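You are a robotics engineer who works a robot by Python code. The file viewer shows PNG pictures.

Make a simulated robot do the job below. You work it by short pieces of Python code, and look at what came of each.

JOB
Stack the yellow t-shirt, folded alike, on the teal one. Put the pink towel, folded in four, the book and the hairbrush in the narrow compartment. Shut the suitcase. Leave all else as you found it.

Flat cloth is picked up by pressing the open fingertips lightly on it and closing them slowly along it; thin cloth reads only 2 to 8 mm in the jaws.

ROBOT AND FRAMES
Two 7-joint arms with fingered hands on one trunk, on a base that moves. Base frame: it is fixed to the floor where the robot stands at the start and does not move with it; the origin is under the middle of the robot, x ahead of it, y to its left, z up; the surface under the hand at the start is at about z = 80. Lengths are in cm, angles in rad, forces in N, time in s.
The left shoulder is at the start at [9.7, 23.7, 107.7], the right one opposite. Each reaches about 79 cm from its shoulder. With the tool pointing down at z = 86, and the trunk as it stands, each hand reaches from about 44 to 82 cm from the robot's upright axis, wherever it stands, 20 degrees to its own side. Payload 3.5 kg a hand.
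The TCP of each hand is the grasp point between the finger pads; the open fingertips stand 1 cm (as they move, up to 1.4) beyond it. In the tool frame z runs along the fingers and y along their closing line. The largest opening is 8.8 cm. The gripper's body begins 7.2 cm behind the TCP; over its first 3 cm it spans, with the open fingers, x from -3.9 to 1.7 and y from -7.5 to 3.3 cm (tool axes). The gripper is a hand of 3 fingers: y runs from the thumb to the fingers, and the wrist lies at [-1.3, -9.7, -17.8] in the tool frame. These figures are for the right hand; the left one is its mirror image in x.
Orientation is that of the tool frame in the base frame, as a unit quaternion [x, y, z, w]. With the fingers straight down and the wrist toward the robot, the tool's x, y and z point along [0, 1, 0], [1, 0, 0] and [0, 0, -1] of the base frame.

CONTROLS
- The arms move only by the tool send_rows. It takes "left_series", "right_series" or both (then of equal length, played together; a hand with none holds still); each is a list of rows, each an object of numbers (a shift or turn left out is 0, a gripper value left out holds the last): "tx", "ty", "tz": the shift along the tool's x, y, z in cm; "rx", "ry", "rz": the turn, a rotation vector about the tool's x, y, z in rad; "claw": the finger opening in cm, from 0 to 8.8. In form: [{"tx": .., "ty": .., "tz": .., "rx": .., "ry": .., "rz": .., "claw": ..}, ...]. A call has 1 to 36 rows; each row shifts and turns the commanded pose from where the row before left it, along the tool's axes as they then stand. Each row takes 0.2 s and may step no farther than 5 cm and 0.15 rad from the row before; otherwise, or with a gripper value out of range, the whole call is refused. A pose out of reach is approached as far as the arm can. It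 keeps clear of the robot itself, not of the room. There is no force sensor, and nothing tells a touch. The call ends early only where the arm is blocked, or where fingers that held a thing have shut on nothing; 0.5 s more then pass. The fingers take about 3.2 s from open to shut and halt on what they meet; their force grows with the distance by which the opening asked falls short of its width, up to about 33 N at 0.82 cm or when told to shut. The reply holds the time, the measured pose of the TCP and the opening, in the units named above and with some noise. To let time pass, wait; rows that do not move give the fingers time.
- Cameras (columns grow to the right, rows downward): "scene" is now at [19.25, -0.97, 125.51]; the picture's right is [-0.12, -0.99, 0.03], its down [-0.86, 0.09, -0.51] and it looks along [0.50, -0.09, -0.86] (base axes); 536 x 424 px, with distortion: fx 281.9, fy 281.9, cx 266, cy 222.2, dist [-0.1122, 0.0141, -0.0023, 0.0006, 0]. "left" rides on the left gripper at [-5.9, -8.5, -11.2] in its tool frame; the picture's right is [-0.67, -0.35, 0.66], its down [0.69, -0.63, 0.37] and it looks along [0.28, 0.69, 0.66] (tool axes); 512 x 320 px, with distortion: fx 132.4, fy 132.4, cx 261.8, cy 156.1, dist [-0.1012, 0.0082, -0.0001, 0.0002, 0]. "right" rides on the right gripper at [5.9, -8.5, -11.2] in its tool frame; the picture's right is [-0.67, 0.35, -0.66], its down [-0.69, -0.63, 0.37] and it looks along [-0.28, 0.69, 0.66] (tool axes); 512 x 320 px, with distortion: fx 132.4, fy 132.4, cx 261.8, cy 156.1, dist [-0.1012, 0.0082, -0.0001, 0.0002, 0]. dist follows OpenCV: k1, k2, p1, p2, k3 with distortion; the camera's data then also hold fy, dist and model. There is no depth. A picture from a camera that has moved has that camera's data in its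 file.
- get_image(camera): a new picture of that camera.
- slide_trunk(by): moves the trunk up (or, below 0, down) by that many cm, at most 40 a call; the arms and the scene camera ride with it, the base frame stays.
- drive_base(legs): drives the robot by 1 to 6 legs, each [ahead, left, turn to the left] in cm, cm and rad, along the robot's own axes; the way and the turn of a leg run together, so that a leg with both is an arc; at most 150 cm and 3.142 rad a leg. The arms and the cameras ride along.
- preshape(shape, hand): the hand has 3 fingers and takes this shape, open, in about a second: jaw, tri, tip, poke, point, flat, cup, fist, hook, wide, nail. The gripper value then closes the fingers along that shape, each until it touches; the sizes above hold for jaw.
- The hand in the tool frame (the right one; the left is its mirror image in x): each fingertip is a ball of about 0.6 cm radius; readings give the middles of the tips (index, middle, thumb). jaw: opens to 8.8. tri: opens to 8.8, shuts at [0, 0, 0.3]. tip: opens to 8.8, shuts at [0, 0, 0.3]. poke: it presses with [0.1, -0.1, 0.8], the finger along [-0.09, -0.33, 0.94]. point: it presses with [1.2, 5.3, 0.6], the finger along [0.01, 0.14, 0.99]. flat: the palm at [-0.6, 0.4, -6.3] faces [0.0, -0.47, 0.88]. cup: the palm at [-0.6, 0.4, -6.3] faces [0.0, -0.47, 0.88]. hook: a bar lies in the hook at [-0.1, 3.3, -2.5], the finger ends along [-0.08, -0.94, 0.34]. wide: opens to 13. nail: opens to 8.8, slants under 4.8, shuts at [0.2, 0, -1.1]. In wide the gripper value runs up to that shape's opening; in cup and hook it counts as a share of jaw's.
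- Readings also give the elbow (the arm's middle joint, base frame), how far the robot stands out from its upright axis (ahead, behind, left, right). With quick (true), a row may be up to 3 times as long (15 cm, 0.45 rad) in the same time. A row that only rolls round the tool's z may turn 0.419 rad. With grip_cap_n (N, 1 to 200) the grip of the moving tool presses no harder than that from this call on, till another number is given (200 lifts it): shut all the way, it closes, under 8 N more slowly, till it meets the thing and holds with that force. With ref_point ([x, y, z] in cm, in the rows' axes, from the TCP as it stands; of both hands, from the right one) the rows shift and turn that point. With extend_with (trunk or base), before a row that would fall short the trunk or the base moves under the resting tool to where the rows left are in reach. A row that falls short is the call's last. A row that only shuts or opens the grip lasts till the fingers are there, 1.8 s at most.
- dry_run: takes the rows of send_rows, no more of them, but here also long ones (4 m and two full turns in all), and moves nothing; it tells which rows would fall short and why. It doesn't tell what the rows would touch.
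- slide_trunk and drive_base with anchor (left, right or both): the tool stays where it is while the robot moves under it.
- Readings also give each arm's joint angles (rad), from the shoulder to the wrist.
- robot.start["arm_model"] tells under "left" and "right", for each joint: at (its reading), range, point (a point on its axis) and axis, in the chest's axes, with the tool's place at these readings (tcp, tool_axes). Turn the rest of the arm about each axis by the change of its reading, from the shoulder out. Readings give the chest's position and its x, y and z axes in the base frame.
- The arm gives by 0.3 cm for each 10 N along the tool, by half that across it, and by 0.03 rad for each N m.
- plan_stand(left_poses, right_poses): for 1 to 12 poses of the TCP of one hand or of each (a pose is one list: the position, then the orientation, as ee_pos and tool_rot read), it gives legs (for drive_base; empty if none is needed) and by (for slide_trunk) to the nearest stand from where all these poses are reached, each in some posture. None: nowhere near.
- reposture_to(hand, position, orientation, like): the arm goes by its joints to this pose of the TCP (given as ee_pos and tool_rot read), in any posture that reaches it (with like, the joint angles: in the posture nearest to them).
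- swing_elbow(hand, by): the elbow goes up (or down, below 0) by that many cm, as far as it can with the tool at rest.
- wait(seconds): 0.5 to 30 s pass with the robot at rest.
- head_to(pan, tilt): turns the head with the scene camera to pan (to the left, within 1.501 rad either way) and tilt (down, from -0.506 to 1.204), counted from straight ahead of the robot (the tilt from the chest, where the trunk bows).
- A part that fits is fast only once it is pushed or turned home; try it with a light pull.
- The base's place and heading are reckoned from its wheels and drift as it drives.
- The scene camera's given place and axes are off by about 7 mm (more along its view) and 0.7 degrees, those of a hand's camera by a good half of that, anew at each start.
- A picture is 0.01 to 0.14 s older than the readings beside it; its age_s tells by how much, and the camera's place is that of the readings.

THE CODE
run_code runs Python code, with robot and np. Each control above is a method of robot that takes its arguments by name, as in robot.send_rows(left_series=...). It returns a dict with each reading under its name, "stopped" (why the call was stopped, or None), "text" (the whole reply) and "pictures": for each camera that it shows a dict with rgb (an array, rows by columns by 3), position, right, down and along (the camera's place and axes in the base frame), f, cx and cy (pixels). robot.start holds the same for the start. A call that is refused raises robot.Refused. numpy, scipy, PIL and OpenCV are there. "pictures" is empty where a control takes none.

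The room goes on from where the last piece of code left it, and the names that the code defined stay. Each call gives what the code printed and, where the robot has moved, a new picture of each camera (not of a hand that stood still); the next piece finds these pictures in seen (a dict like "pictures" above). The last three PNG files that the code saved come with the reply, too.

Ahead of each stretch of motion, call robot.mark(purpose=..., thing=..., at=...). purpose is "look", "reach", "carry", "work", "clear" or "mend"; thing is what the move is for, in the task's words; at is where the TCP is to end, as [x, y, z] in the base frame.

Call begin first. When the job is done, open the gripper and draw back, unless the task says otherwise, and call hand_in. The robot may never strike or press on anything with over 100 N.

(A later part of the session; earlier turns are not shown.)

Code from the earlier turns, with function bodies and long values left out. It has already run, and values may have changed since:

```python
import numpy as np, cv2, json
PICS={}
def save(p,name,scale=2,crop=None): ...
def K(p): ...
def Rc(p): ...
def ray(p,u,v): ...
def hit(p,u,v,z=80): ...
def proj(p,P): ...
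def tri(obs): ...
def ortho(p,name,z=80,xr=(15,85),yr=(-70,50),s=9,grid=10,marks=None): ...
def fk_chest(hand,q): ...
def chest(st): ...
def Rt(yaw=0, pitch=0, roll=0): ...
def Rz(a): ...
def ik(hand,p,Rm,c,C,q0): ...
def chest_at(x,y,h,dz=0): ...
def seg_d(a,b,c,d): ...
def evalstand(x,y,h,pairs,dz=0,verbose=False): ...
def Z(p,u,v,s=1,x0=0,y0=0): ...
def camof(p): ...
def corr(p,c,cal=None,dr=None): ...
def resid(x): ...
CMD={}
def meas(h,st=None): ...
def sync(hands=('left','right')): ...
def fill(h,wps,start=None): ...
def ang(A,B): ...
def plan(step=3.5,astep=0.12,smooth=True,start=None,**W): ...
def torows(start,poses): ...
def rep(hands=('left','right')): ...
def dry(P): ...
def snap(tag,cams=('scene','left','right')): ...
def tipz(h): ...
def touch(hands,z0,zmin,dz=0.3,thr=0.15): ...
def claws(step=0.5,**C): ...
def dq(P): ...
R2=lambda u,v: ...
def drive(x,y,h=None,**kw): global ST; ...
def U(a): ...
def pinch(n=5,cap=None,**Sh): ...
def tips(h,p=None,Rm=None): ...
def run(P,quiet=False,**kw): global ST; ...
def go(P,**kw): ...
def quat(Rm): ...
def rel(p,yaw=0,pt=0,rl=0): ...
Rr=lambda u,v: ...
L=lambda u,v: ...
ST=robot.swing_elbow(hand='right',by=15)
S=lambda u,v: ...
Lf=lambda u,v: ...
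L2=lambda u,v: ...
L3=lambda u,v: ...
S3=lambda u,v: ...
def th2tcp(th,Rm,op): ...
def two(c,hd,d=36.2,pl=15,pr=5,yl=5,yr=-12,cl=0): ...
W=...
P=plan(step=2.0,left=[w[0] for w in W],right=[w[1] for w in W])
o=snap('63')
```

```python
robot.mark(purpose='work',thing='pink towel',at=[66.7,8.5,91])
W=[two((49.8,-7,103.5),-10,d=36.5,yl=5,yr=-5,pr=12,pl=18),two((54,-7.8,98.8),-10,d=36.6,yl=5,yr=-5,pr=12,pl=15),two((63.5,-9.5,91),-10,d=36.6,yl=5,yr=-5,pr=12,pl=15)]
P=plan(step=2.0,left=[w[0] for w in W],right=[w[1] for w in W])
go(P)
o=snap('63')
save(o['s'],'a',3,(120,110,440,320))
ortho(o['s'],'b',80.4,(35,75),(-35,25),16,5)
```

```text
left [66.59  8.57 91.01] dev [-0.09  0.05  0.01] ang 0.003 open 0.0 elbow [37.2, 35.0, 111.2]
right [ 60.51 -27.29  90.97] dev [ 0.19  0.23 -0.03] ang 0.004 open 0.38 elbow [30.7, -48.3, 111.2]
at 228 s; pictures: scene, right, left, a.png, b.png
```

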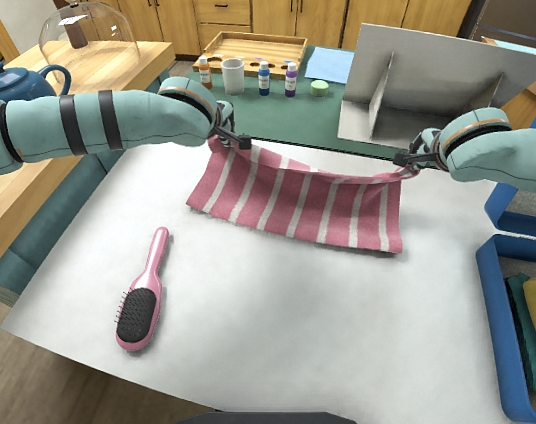

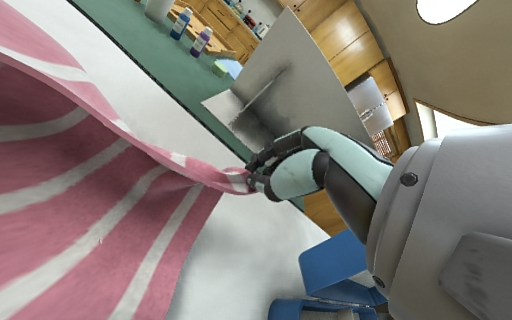

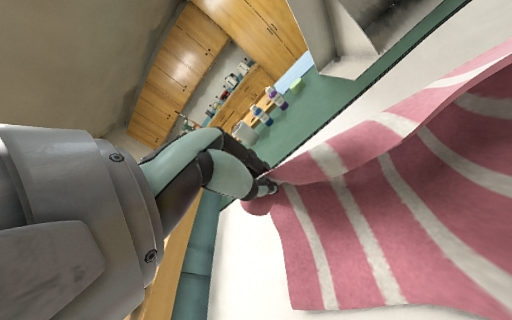

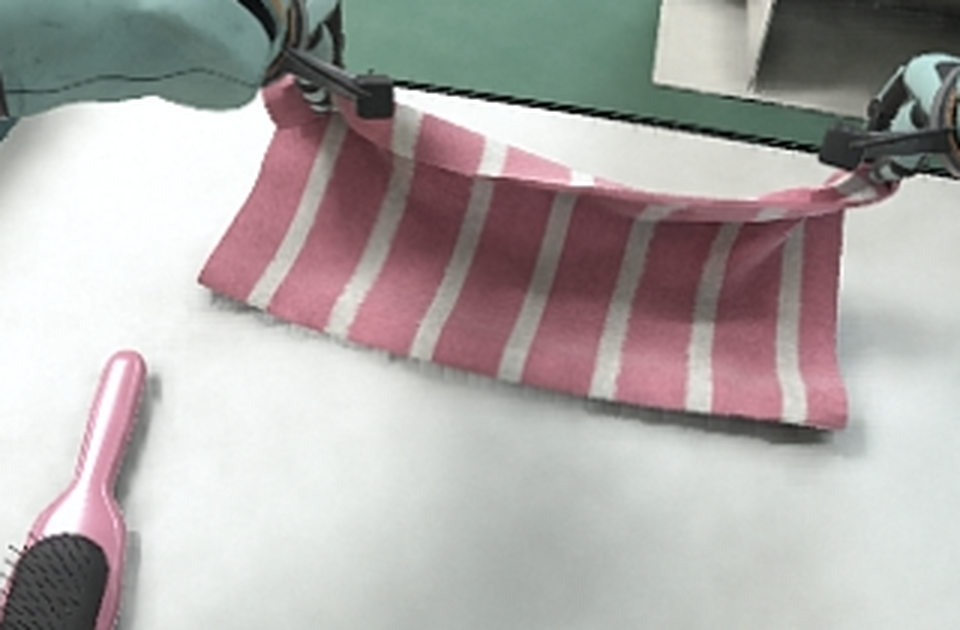

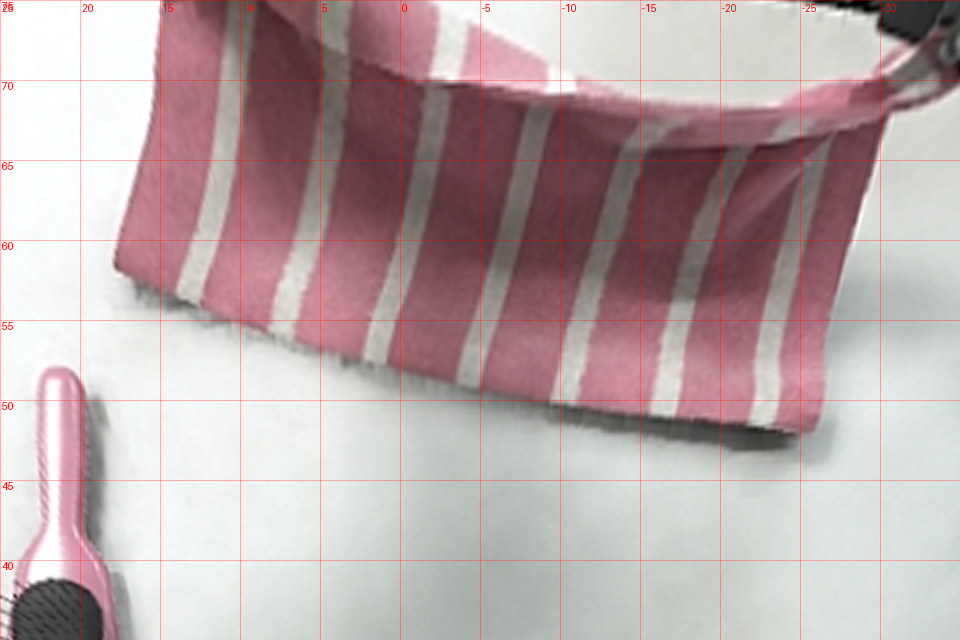

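```python
robot.mark(purpose='work',thing='pink towel',at=[58.1,12,83])
hd=-13
u=np.array([np.cos(np.radians(hd)),np.sin(np.radians(hd)),0]);v=np.array([-u[1],u[0],0])
Le=np.array([55.6,13.0,0])-0.6*v;Re=np.array([48.1,-22.4,0])-1.6*v
print(np.linalg.norm(Le-Re))
def W2(ul,ur,z,pl,pr): return (Le+ul*u+[0,0,z],Rt(hd+5,pl),0),(Re+ur*u+[0,0,z],Rt(hd-5,pr),0)
W=[W2(12,12.5,88,15,12),W2(8,7.5,86.5,18,15),W2(4.5,3.2,85,20,18)]
P=plan(step=1.5,left=[w[0] for w in W],right=[w[1] for w in W])
go(P)
o=snap('64')
save(o['s'],'a',3,(120,110,440,320))
ortho(o['s'],'b',81,(35,75),(-35,25),16,5)
```

```text
37.185611012889815
left [59.74 11.49 85.03] dev [-0.11  0.09  0.03] ang 0.004 open 0.0 elbow [33.9, 40.3, 106.8]
right [ 51.01 -24.46  85.03] dev [0.15 0.22 0.03] ang 0.003 open 0.38 elbow [30.8, -48.4, 106.7]
at 231 s; pictures: scene, right, left, a.png, b.png
```

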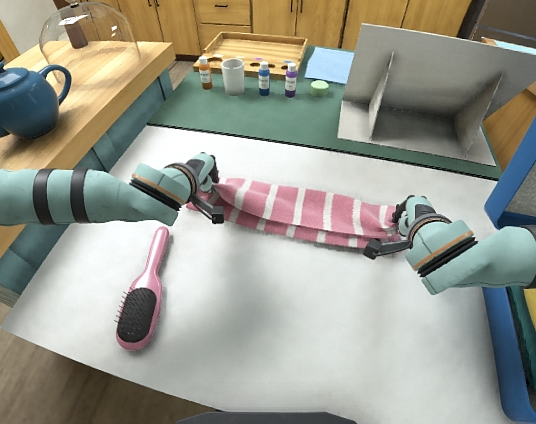

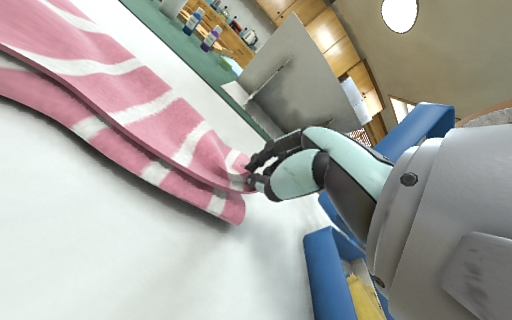

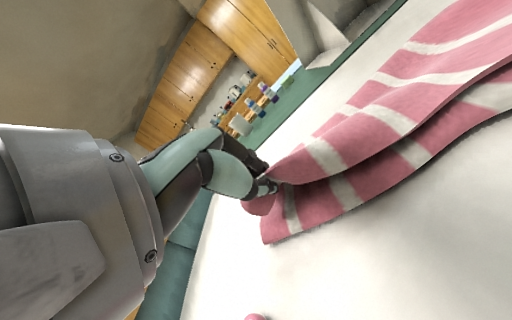

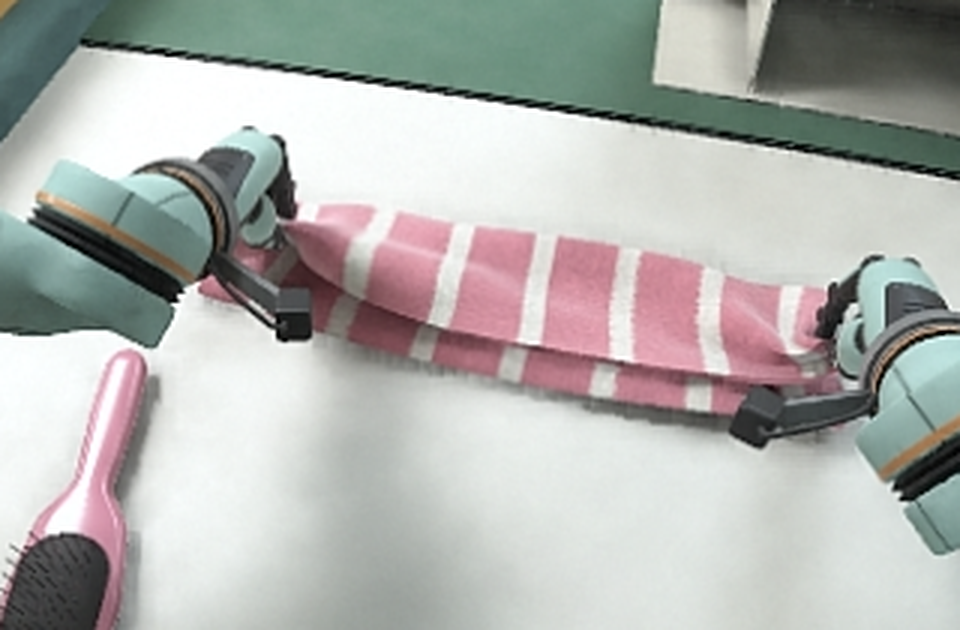

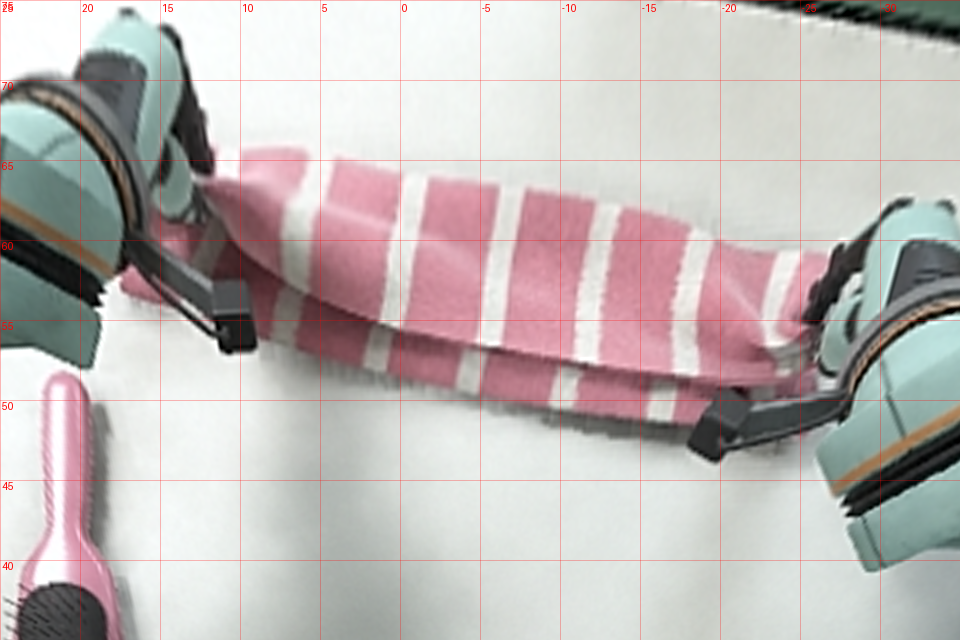

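```python
Le=Le+0.5*v;Re=Re+0.4*v
W=[W2(2.2,0.8,84,20,18),W2(2.6,1.3,82.4,20,18)]
P=plan(step=1.0,left=[w[0] for w in W],right=[w[1] for w in W])
go(P)
o=snap('65')
save(o['s'],'a',4,(150,130,430,290))
save(o['l'],'b',4,(200,60,460,270))
save(o['r'],'c',4,(60,60,320,270))
```

```text
left [57.93 12.43 82.47] dev [-0.18  0.11  0.07] ang 0.004 open 0.0 elbow [33.1, 41.2, 105.4]
right [ 49.14 -23.71  82.47] dev [0.04 0.15 0.07] ang 0.003 open 0.38 elbow [31.3, -47.8, 104.8]
at 232 s; pictures: scene, right, left, a.png, b.png, c.png
```

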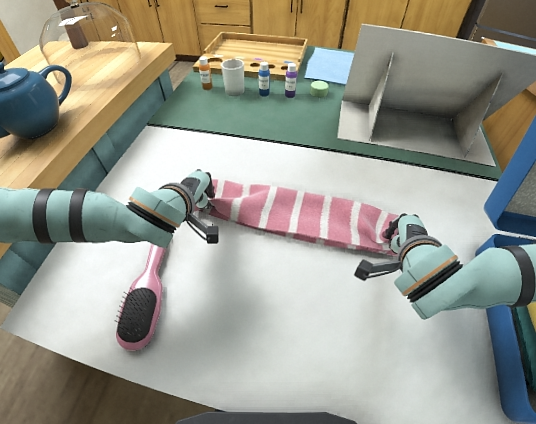

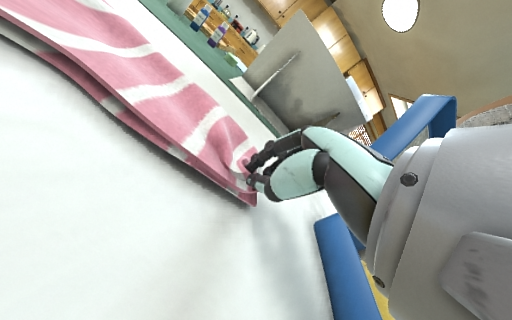

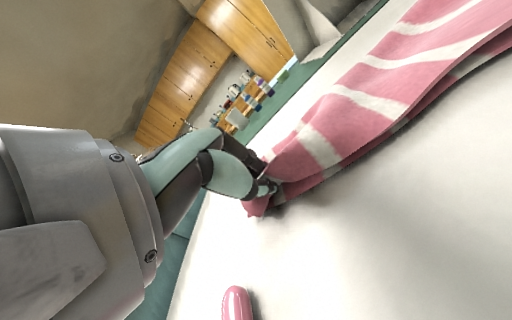

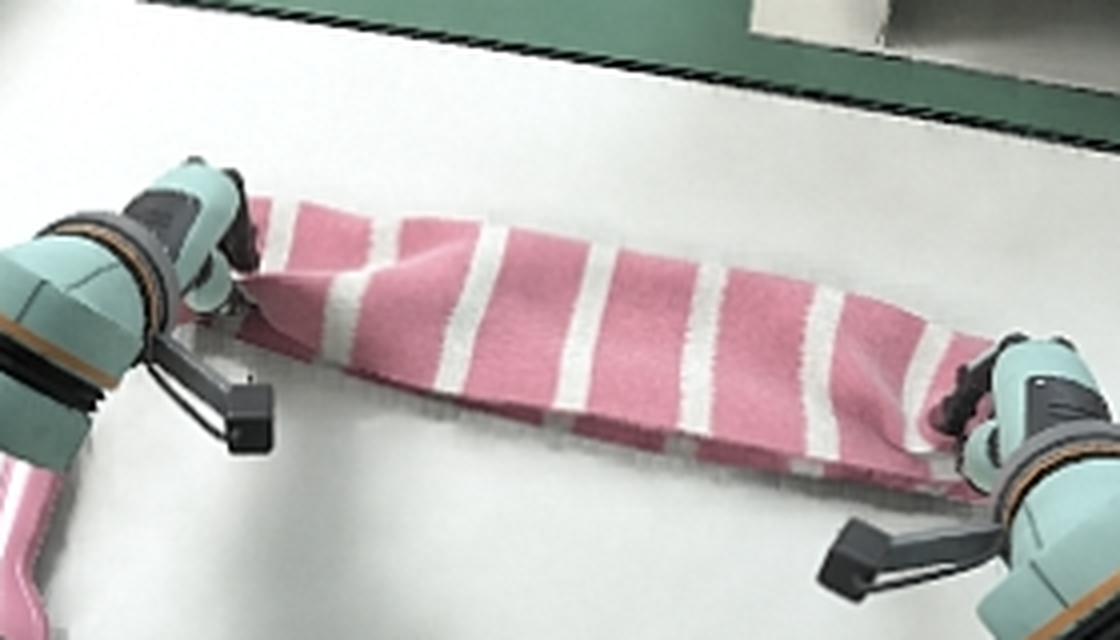

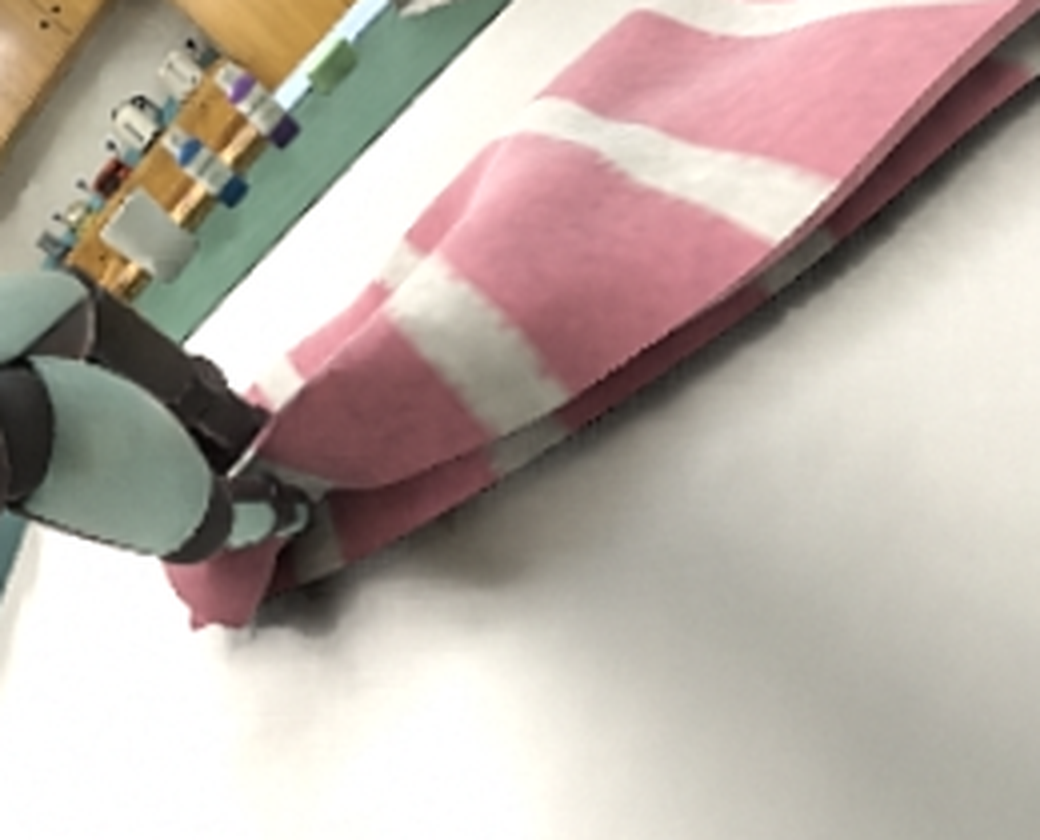

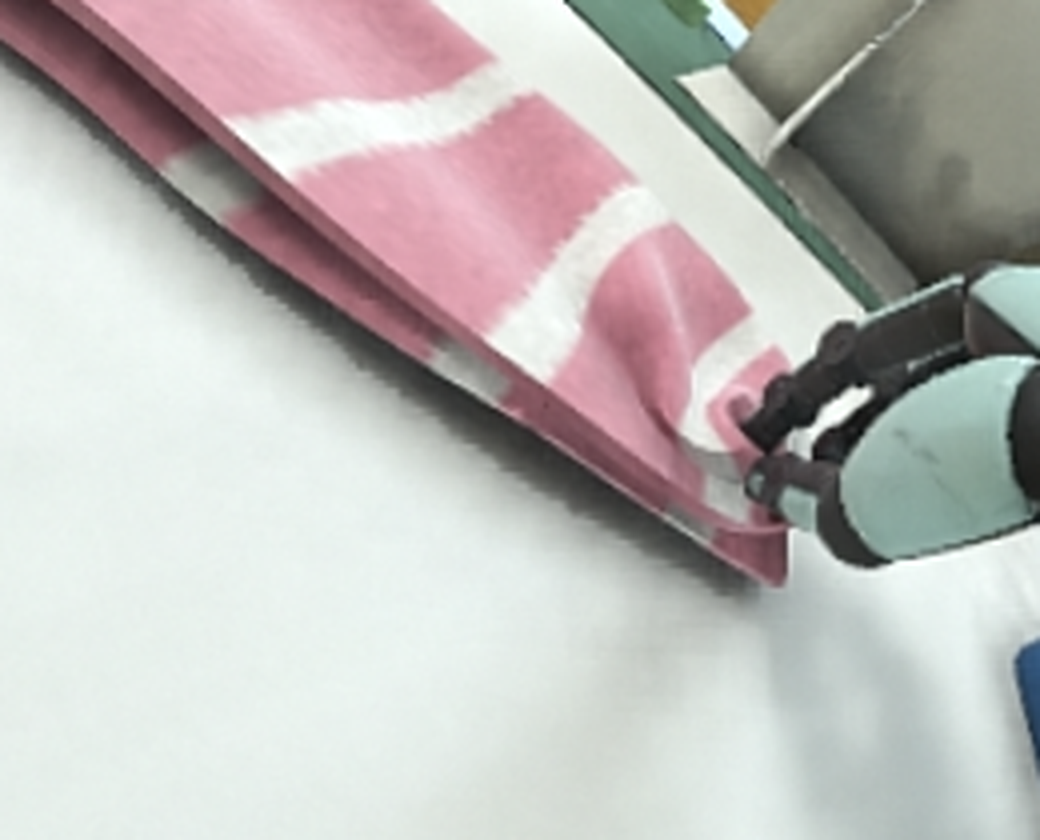

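```python
robot.mark(purpose='clear',thing='pink towel',at=[50,13,93])
pl,Rl_,_=CMD['left'];pr,Rr_,_=CMD['right']
P=plan(step=[0.25,1.0,2.5],smooth=False,
  left=[(pl-1.0*u+[0,0,0.1],Rl_,2.4),(pl-3.0*u+[0,0,1.8],Rl_,3.0),(pl-6*u+[0,1,11],Rt(-8,10),3.4)],
  right=[(pr-0.7*u+[0,0,0.1],Rr_,2.4),(pr-1.0*u+[0,0,2.2],Rr_,3.0),(pr-1*u+[0,-2,11],Rt(10,10),3.4)])
go(P)
o=snap('66')
save(o['s'],'a',4,(150,130,430,290))
ortho(o['s'],'b',81.3,(40,72),(-35,25),16,5)
save(o['r'],'c',3,(0,0,320,270))
```

```text
left [52.13 14.76 93.48] dev [-0.13  0.09  0.08] ang 0.005 open 3.4 elbow [29.4, 44.3, 114.6]
right [ 48.2  -25.45  93.41] dev [0.08 0.19 0.01] ang 0.003 open 3.31 elbow [21.6, -53.4, 103.7]
at 236 s; pictures: scene, right, left, a.png, b.png, c.png
```

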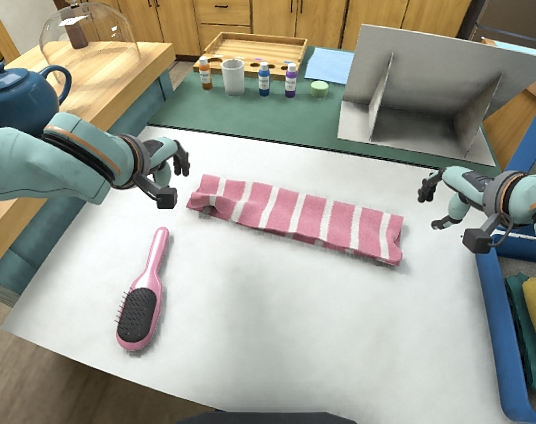

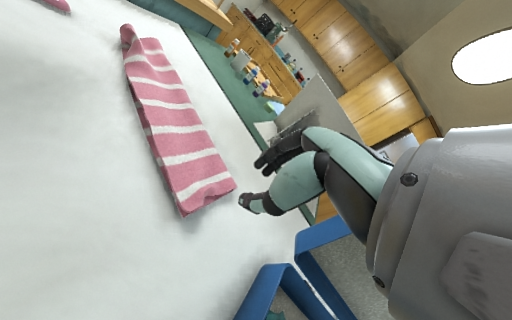

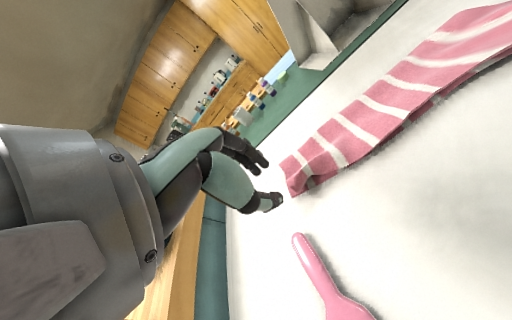

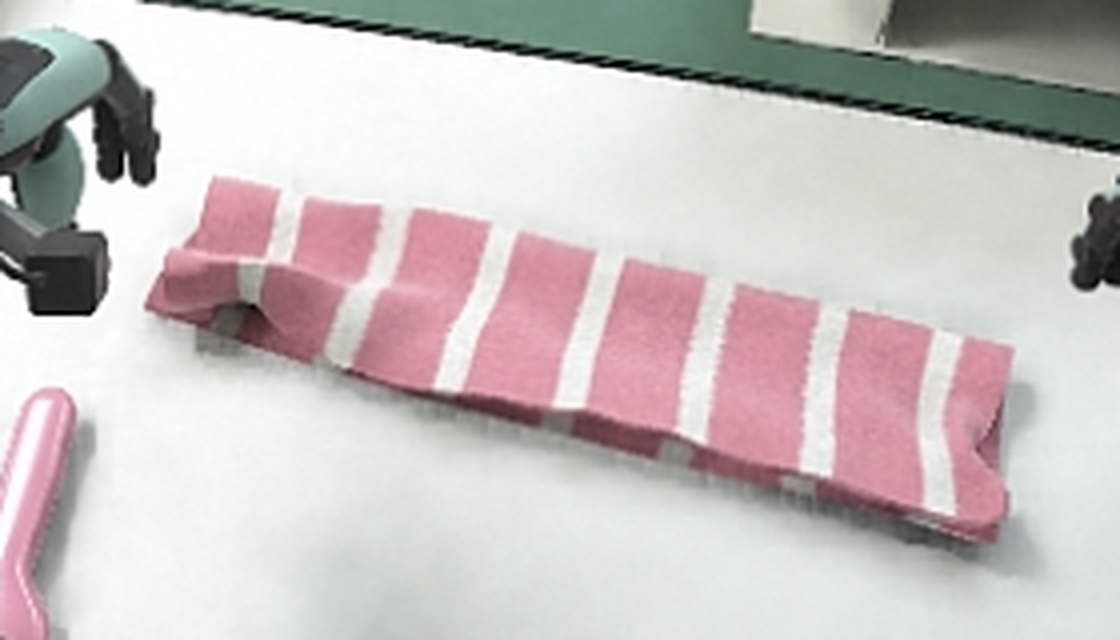

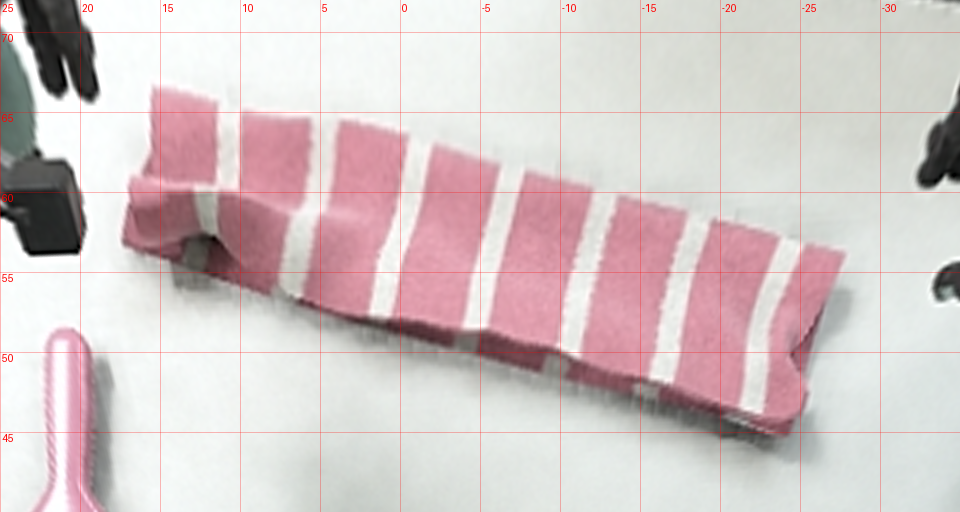

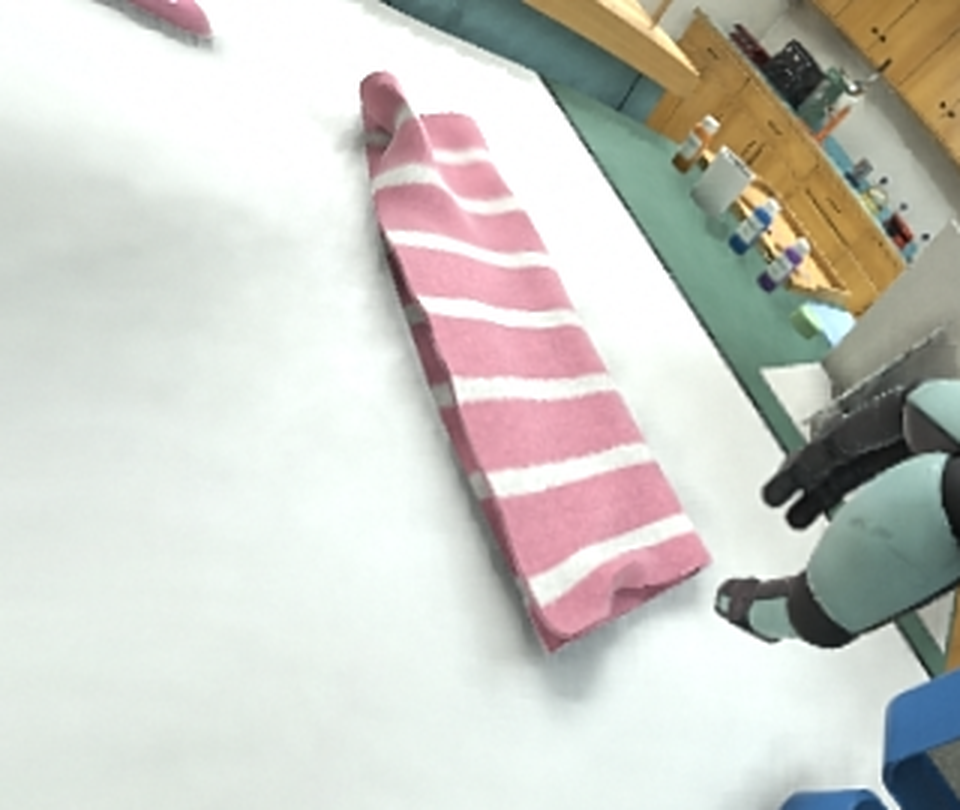

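```python
save(o['r'],'a',10,(160,150,260,240))
save(o['s'],'b',12,(360,200,425,280))
Rr=lambda u,v:Z(o['r'],u,v,3,0,0);Ss=lambda u,v:Z(o['s'],u,v,4,150,130)
print('lower near corner',tri([Rr(553,652),Ss(993,543)]))
print('fold corner',tri([Rr(710,563),Ss(1014,347)]))
print('arch',tri([Rr(615,592),Ss(977,450)]))
print('left near',tri([Ss(145,307),Z(o['l'],293,198)]))
print('left far',tri([Ss(215,176),Z(o['l'],279,164),Rr(470,117)]))
# lid left edge
print(ST['right_joints'] if 'right_joints' in ST else [k for k in ST])
```

```text
lower near corner (array([ 44.55123619, -24.01093177,  81.55836671]), [0.8, 0.6])
fold corner (array([ 55.31965837, -27.23819804,  82.07154675]), [1.2, 1.2])
arch (array([ 48.92748007, -23.98345279,  82.13936634]), [2.1, 1.7])
left near (array([54.57097206, 16.19892867, 84.14868929]), [0.0, 0.0])
left far (array([64.34222341, 14.53785919, 83.22042935]), [1.2, 0.5, 1.1])
['stopped', 'text', 'clock', 'left_ee_pos', 'left_tool_rot', 'left_opening', 'left_shape', 'left_fingertips', 'left_joint angles', 'left_elbow', 'right_ee_pos', 'right_tool_rot', 'right_opening', 'right_shape', 'right_fingertips', 'right_joint angles', 'right_elbow', "left joints allow a turn about the tool's z of", "right joints allow a turn about the tool's z of", 'trunk travel left (down, up)', 'robot x, y, heading', 'stands out', 'chest position', 'chest axes', 'head pan, tilt', 'pictures']
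at 236 s; pictures: a.png, b.png
```

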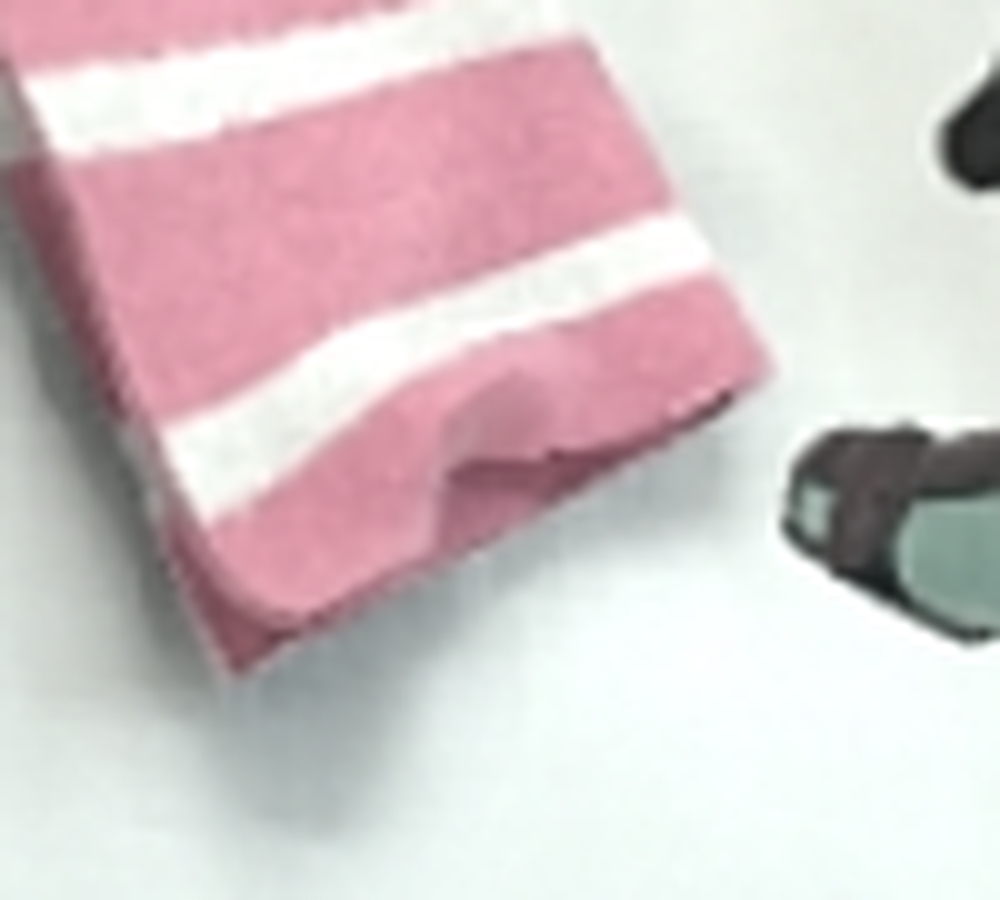

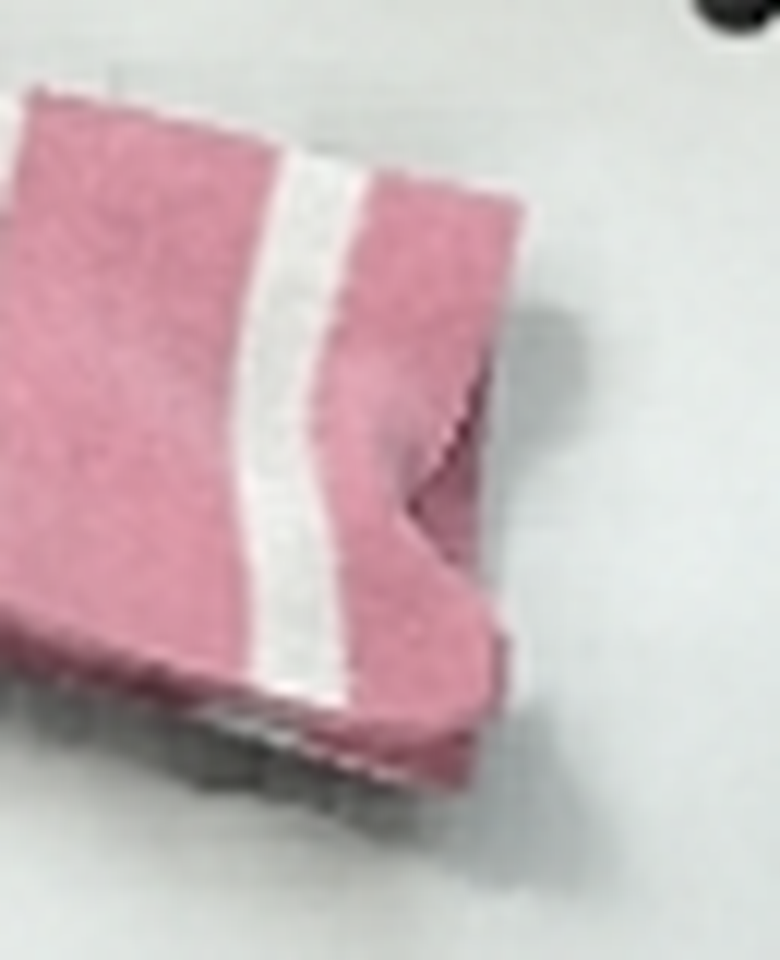

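```python
robot.mark(purpose='reach',thing='pink towel',at=[48,-21,82])
Rr2=Rt(58,20)
t0=(43.2,-25.6,80.85)
P=plan(step=[2.5,1.2],right=[(th2tcp((43.2,-25.8,84.5),Rr2,5.5),Rr2,5.5),(th2tcp(t0,Rr2,5.5),Rr2,5.5)])
print(dq(P))
def elb(h,p,Rm):
    return np.round(np.array(p)+Rm@np.array([-1.3 if h=='right' else 1.3,-9.7,-17.8]),1)
print(P['right'][-1][0],elb('right',*P['right'][-1][:2]))
print(ST['right_joint angles'], ST["right joints allow a turn about the tool's z of"])
```

```text
every row is in reach
[ 44.85363407 -22.95363229  82.30503688] [ 37.9 -36.5  95.7]
[0.625, 1.415, -0.22, 2.452, 1.375, -1.546, 1.457] [0.873, -2.443]
at 236 s; pictures: scene
```

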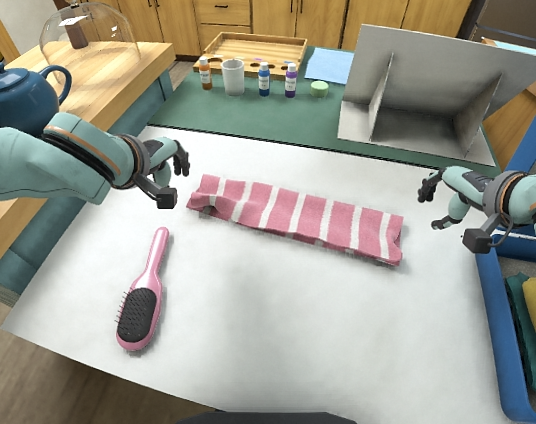

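```python
P=plan(step=2.5,right=[(th2tcp((43.2,-25.8,85.5),Rr2,5.5),Rr2,5.5)])
run(P)
o=snap('67')
print(ST['right_joint angles'], ST["right joints allow a turn about the tool's z of"])
save(o['r'],'a',4,(100,60,340,260))
```

```text
right [ 44.9  -22.98  86.93] dev [ 0.05  0.17 -0.03] ang 0.005 open 5.35 elbow [14.8, -53.7, 97.3]
[0.18, 1.253, -0.017, 2.248, 1.838, -0.885, -0.164] [0.873, -4.363]
at 238 s; pictures: scene, right, a.png
```

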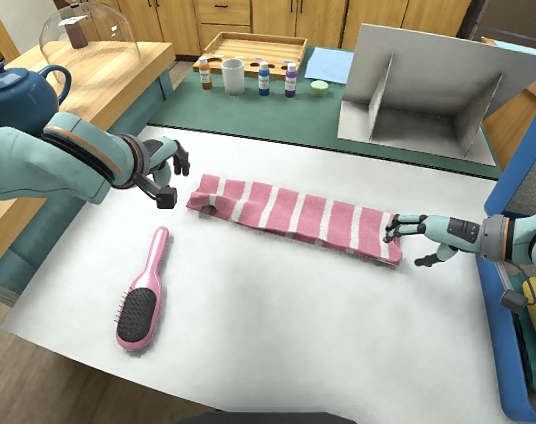

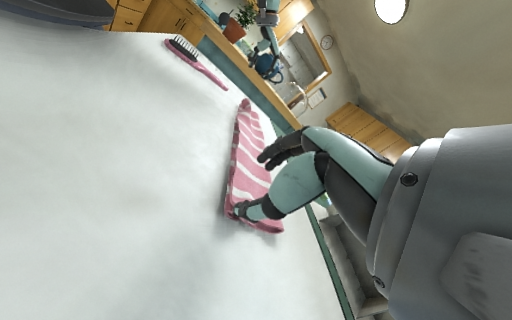

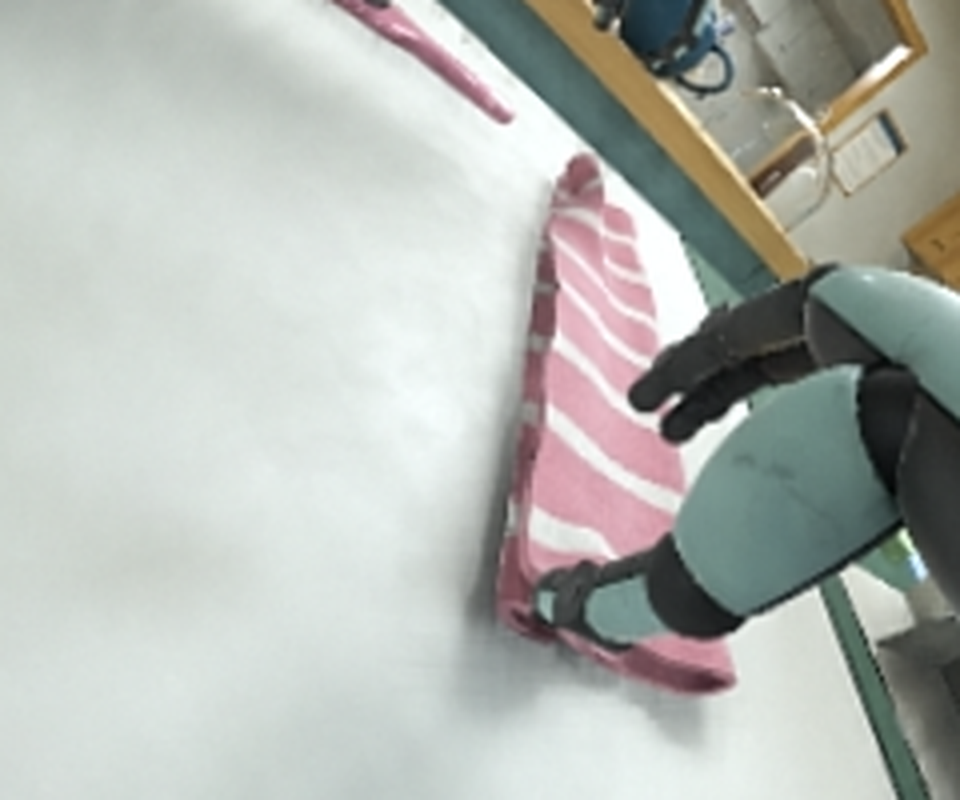

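```python
print('corner',tri([Z(o['r'],498,620,4,100,60),Z(PICS['r66'],553,652,3),Z(PICS['s66'],993,543,4,150,130)]))
print('fold corner',tri([Z(o['r'],735,685,4,100,60),Z(PICS['r66'],710,563,3),Z(PICS['s66'],1014,347,4,150,130)]))
ST=robot.swing_elbow(hand='right',by=9);rep(['right'])
P=plan(step=1.3,right=[(th2tcp(t0,Rr2,5.5),Rr2,5.5)])
run(P)
o=snap('68')
print(np.round(tips('right',*meas('right')),2))
save(o['r'],'a',6,(170,110,330,260))
save(o['s'],'b',6,(350,190,520,320))
```

```text
corner (array([ 45.05367489, -24.41395032,  80.46965015]), [1.4, 2.3, 1.0])
fold corner (array([ 55.72257307, -27.50811025,  81.69395906]), [1.4, 1.8, 0.8])
right [ 44.93 -22.96  86.95] dev [ 0.08  0.19 -0.01] ang 0.003 open 5.35 elbow [16.4, -55.1, 106.1]
right [ 44.93 -22.72  82.29] dev [ 0.08  0.23 -0.02] ang 0.005 open 5.35 elbow [16.4, -54.6, 102.1]
[[ 46.16 -19.76  83.21]
 [ 47.46 -20.49  83.04]
 [ 43.27 -25.38  80.94]]
at 240 s; pictures: scene, right, a.png, b.png
```

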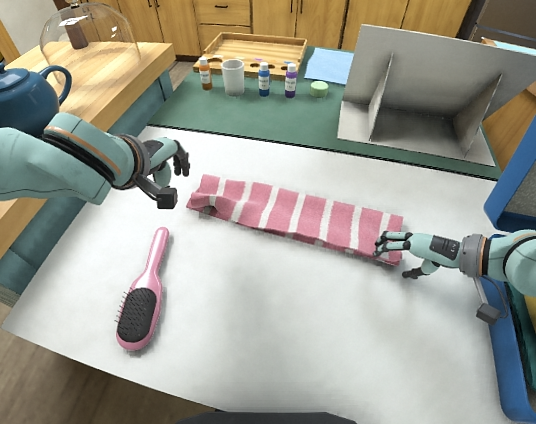

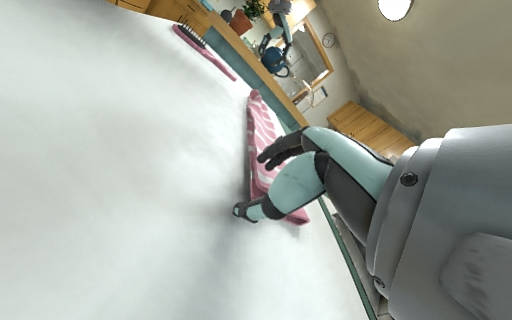

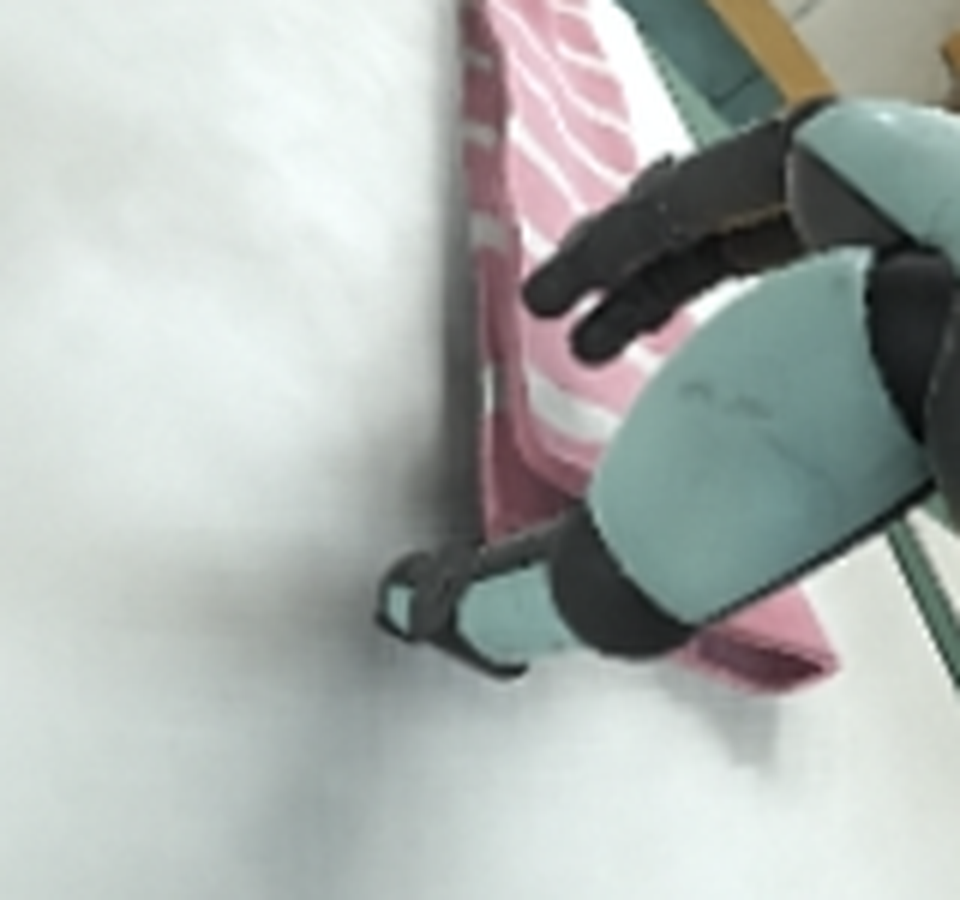

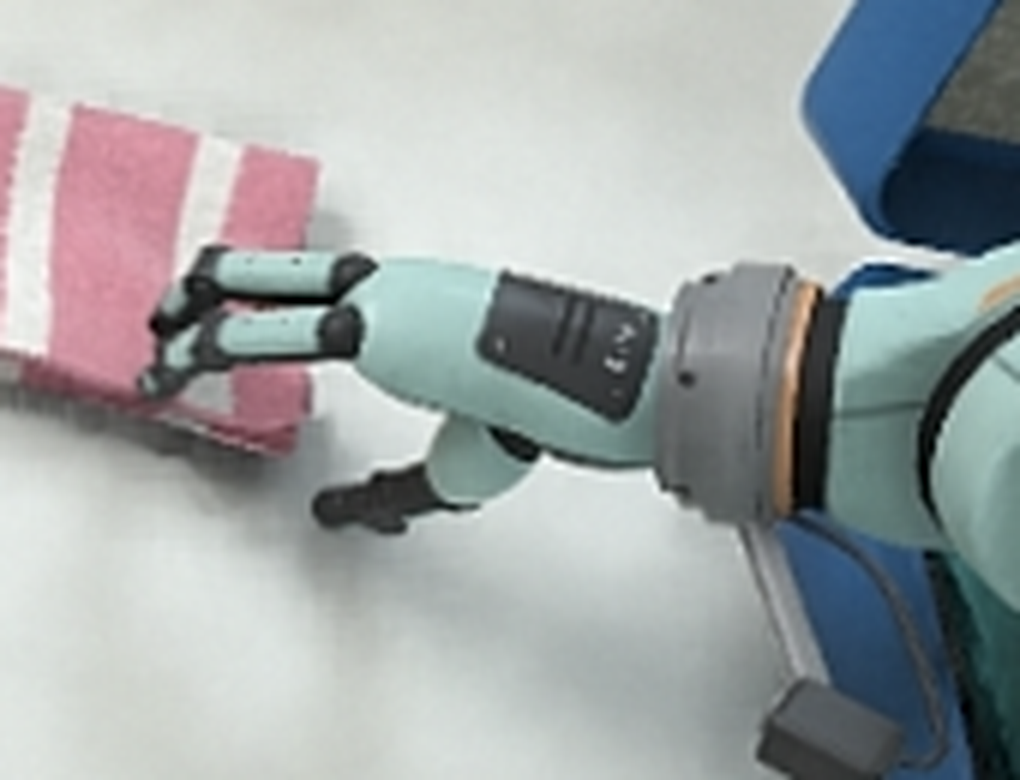

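```python
Rr2=Rt(62,20)
t1=(47.4,-22.9,80.72)
P=plan(step=0.7,right=[(th2tcp((44.2,-24.9,80.72),Rt(58,20),5.5),Rt(58,20),5.5),(th2tcp(t1,Rr2,5.5),Rr2,5.5)])
run(P)
o=snap('69')
print(np.round(tips('right',*meas('right')),2))
save(o['r'],'a',6,(170,110,330,260))
save(o['s'],'b',6,(330,190,500,320))
```

```text
right [ 48.9  -19.93  82.19] dev [0.03 0.21 0.01] ang 0.005 open 5.36 elbow [20.8, -52.5, 98.6]
[[ 49.91 -16.89  83.1 ]
 [ 51.26 -17.52  82.93]
 [ 47.44 -22.71  80.85]]
at 242 s; pictures: scene, right, a.png, b.png
```

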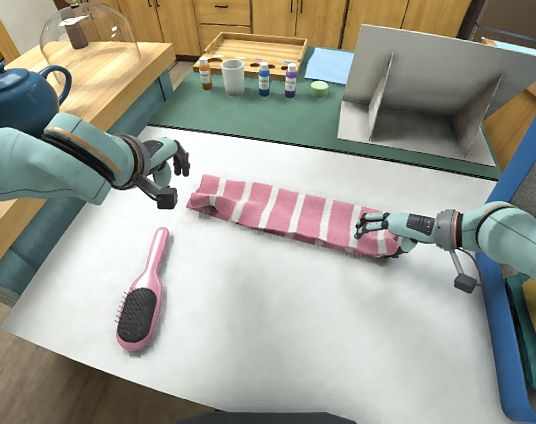

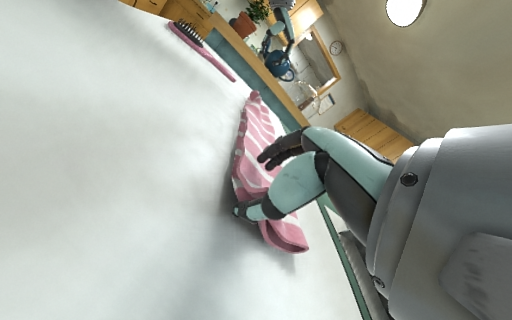

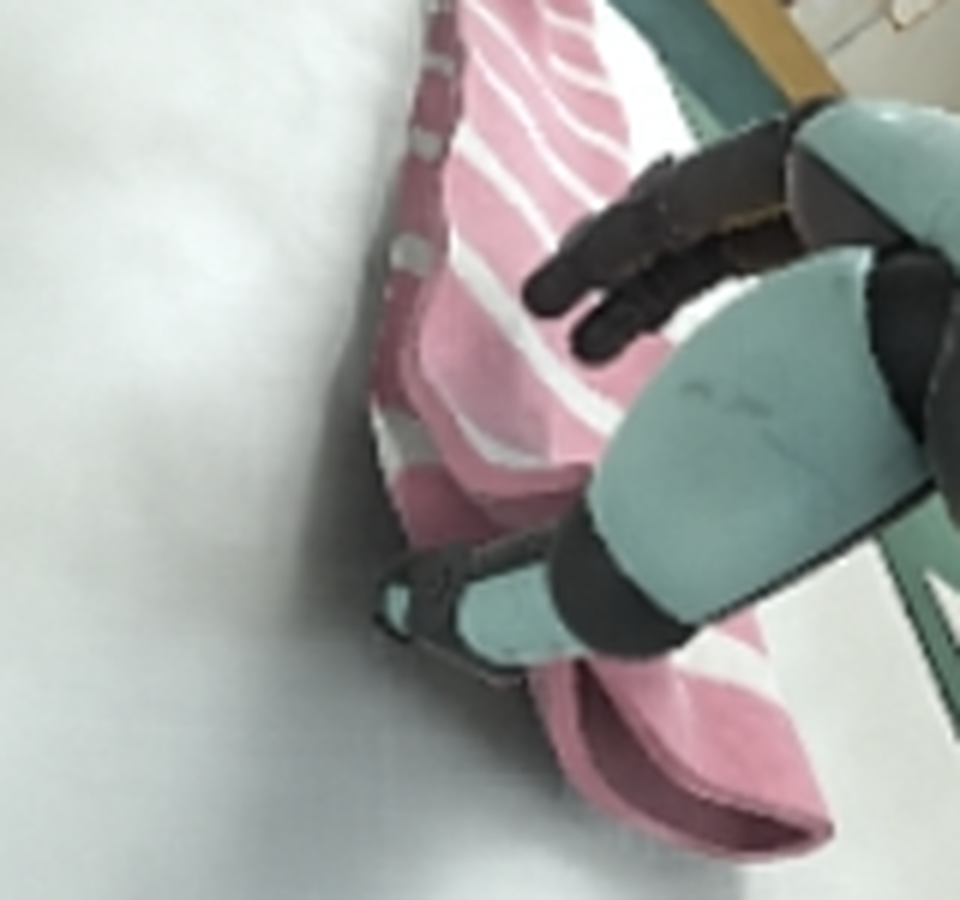

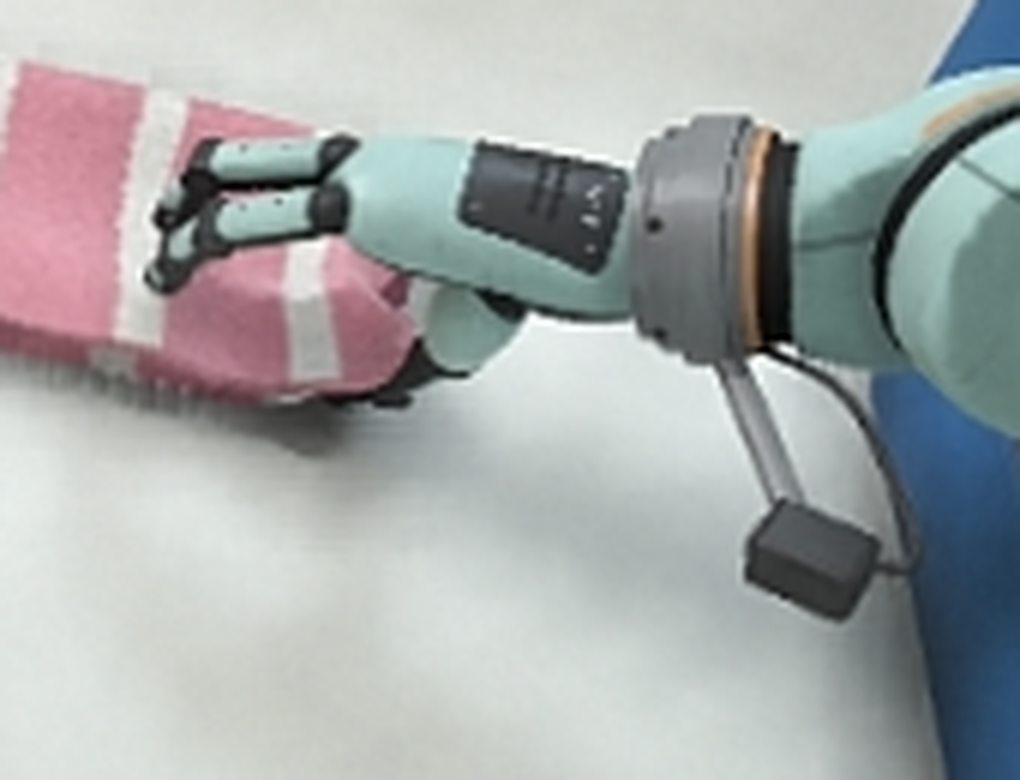

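```python
Rr2=Rt(66,20)
t2=(50.0,-23.3,80.72)
P=plan(step=0.7,right=[(th2tcp((48.3,-23.7,80.72),Rt(64,20),5.5),Rt(64,20),5.5),(th2tcp(t2,Rr2,5.5),Rr2,5.5)])
run(P)
o=snap('70')
print(np.round(tips('right',*meas('right')),2))
save(o['r'],'a',6,(170,110,330,270))
save(o['s'],'b',6,(330,190,500,320))
```

```text
right [ 51.27 -20.25  82.21] dev [0.   0.2  0.03] ang 0.007 open 5.42 elbow [22.7, -51.3, 97.3]
[[ 52.06 -17.14  83.12]
 [ 53.45 -17.68  82.94]
 [ 50.01 -23.13  80.88]]
at 243 s; pictures: scene, right, a.png, b.png
```

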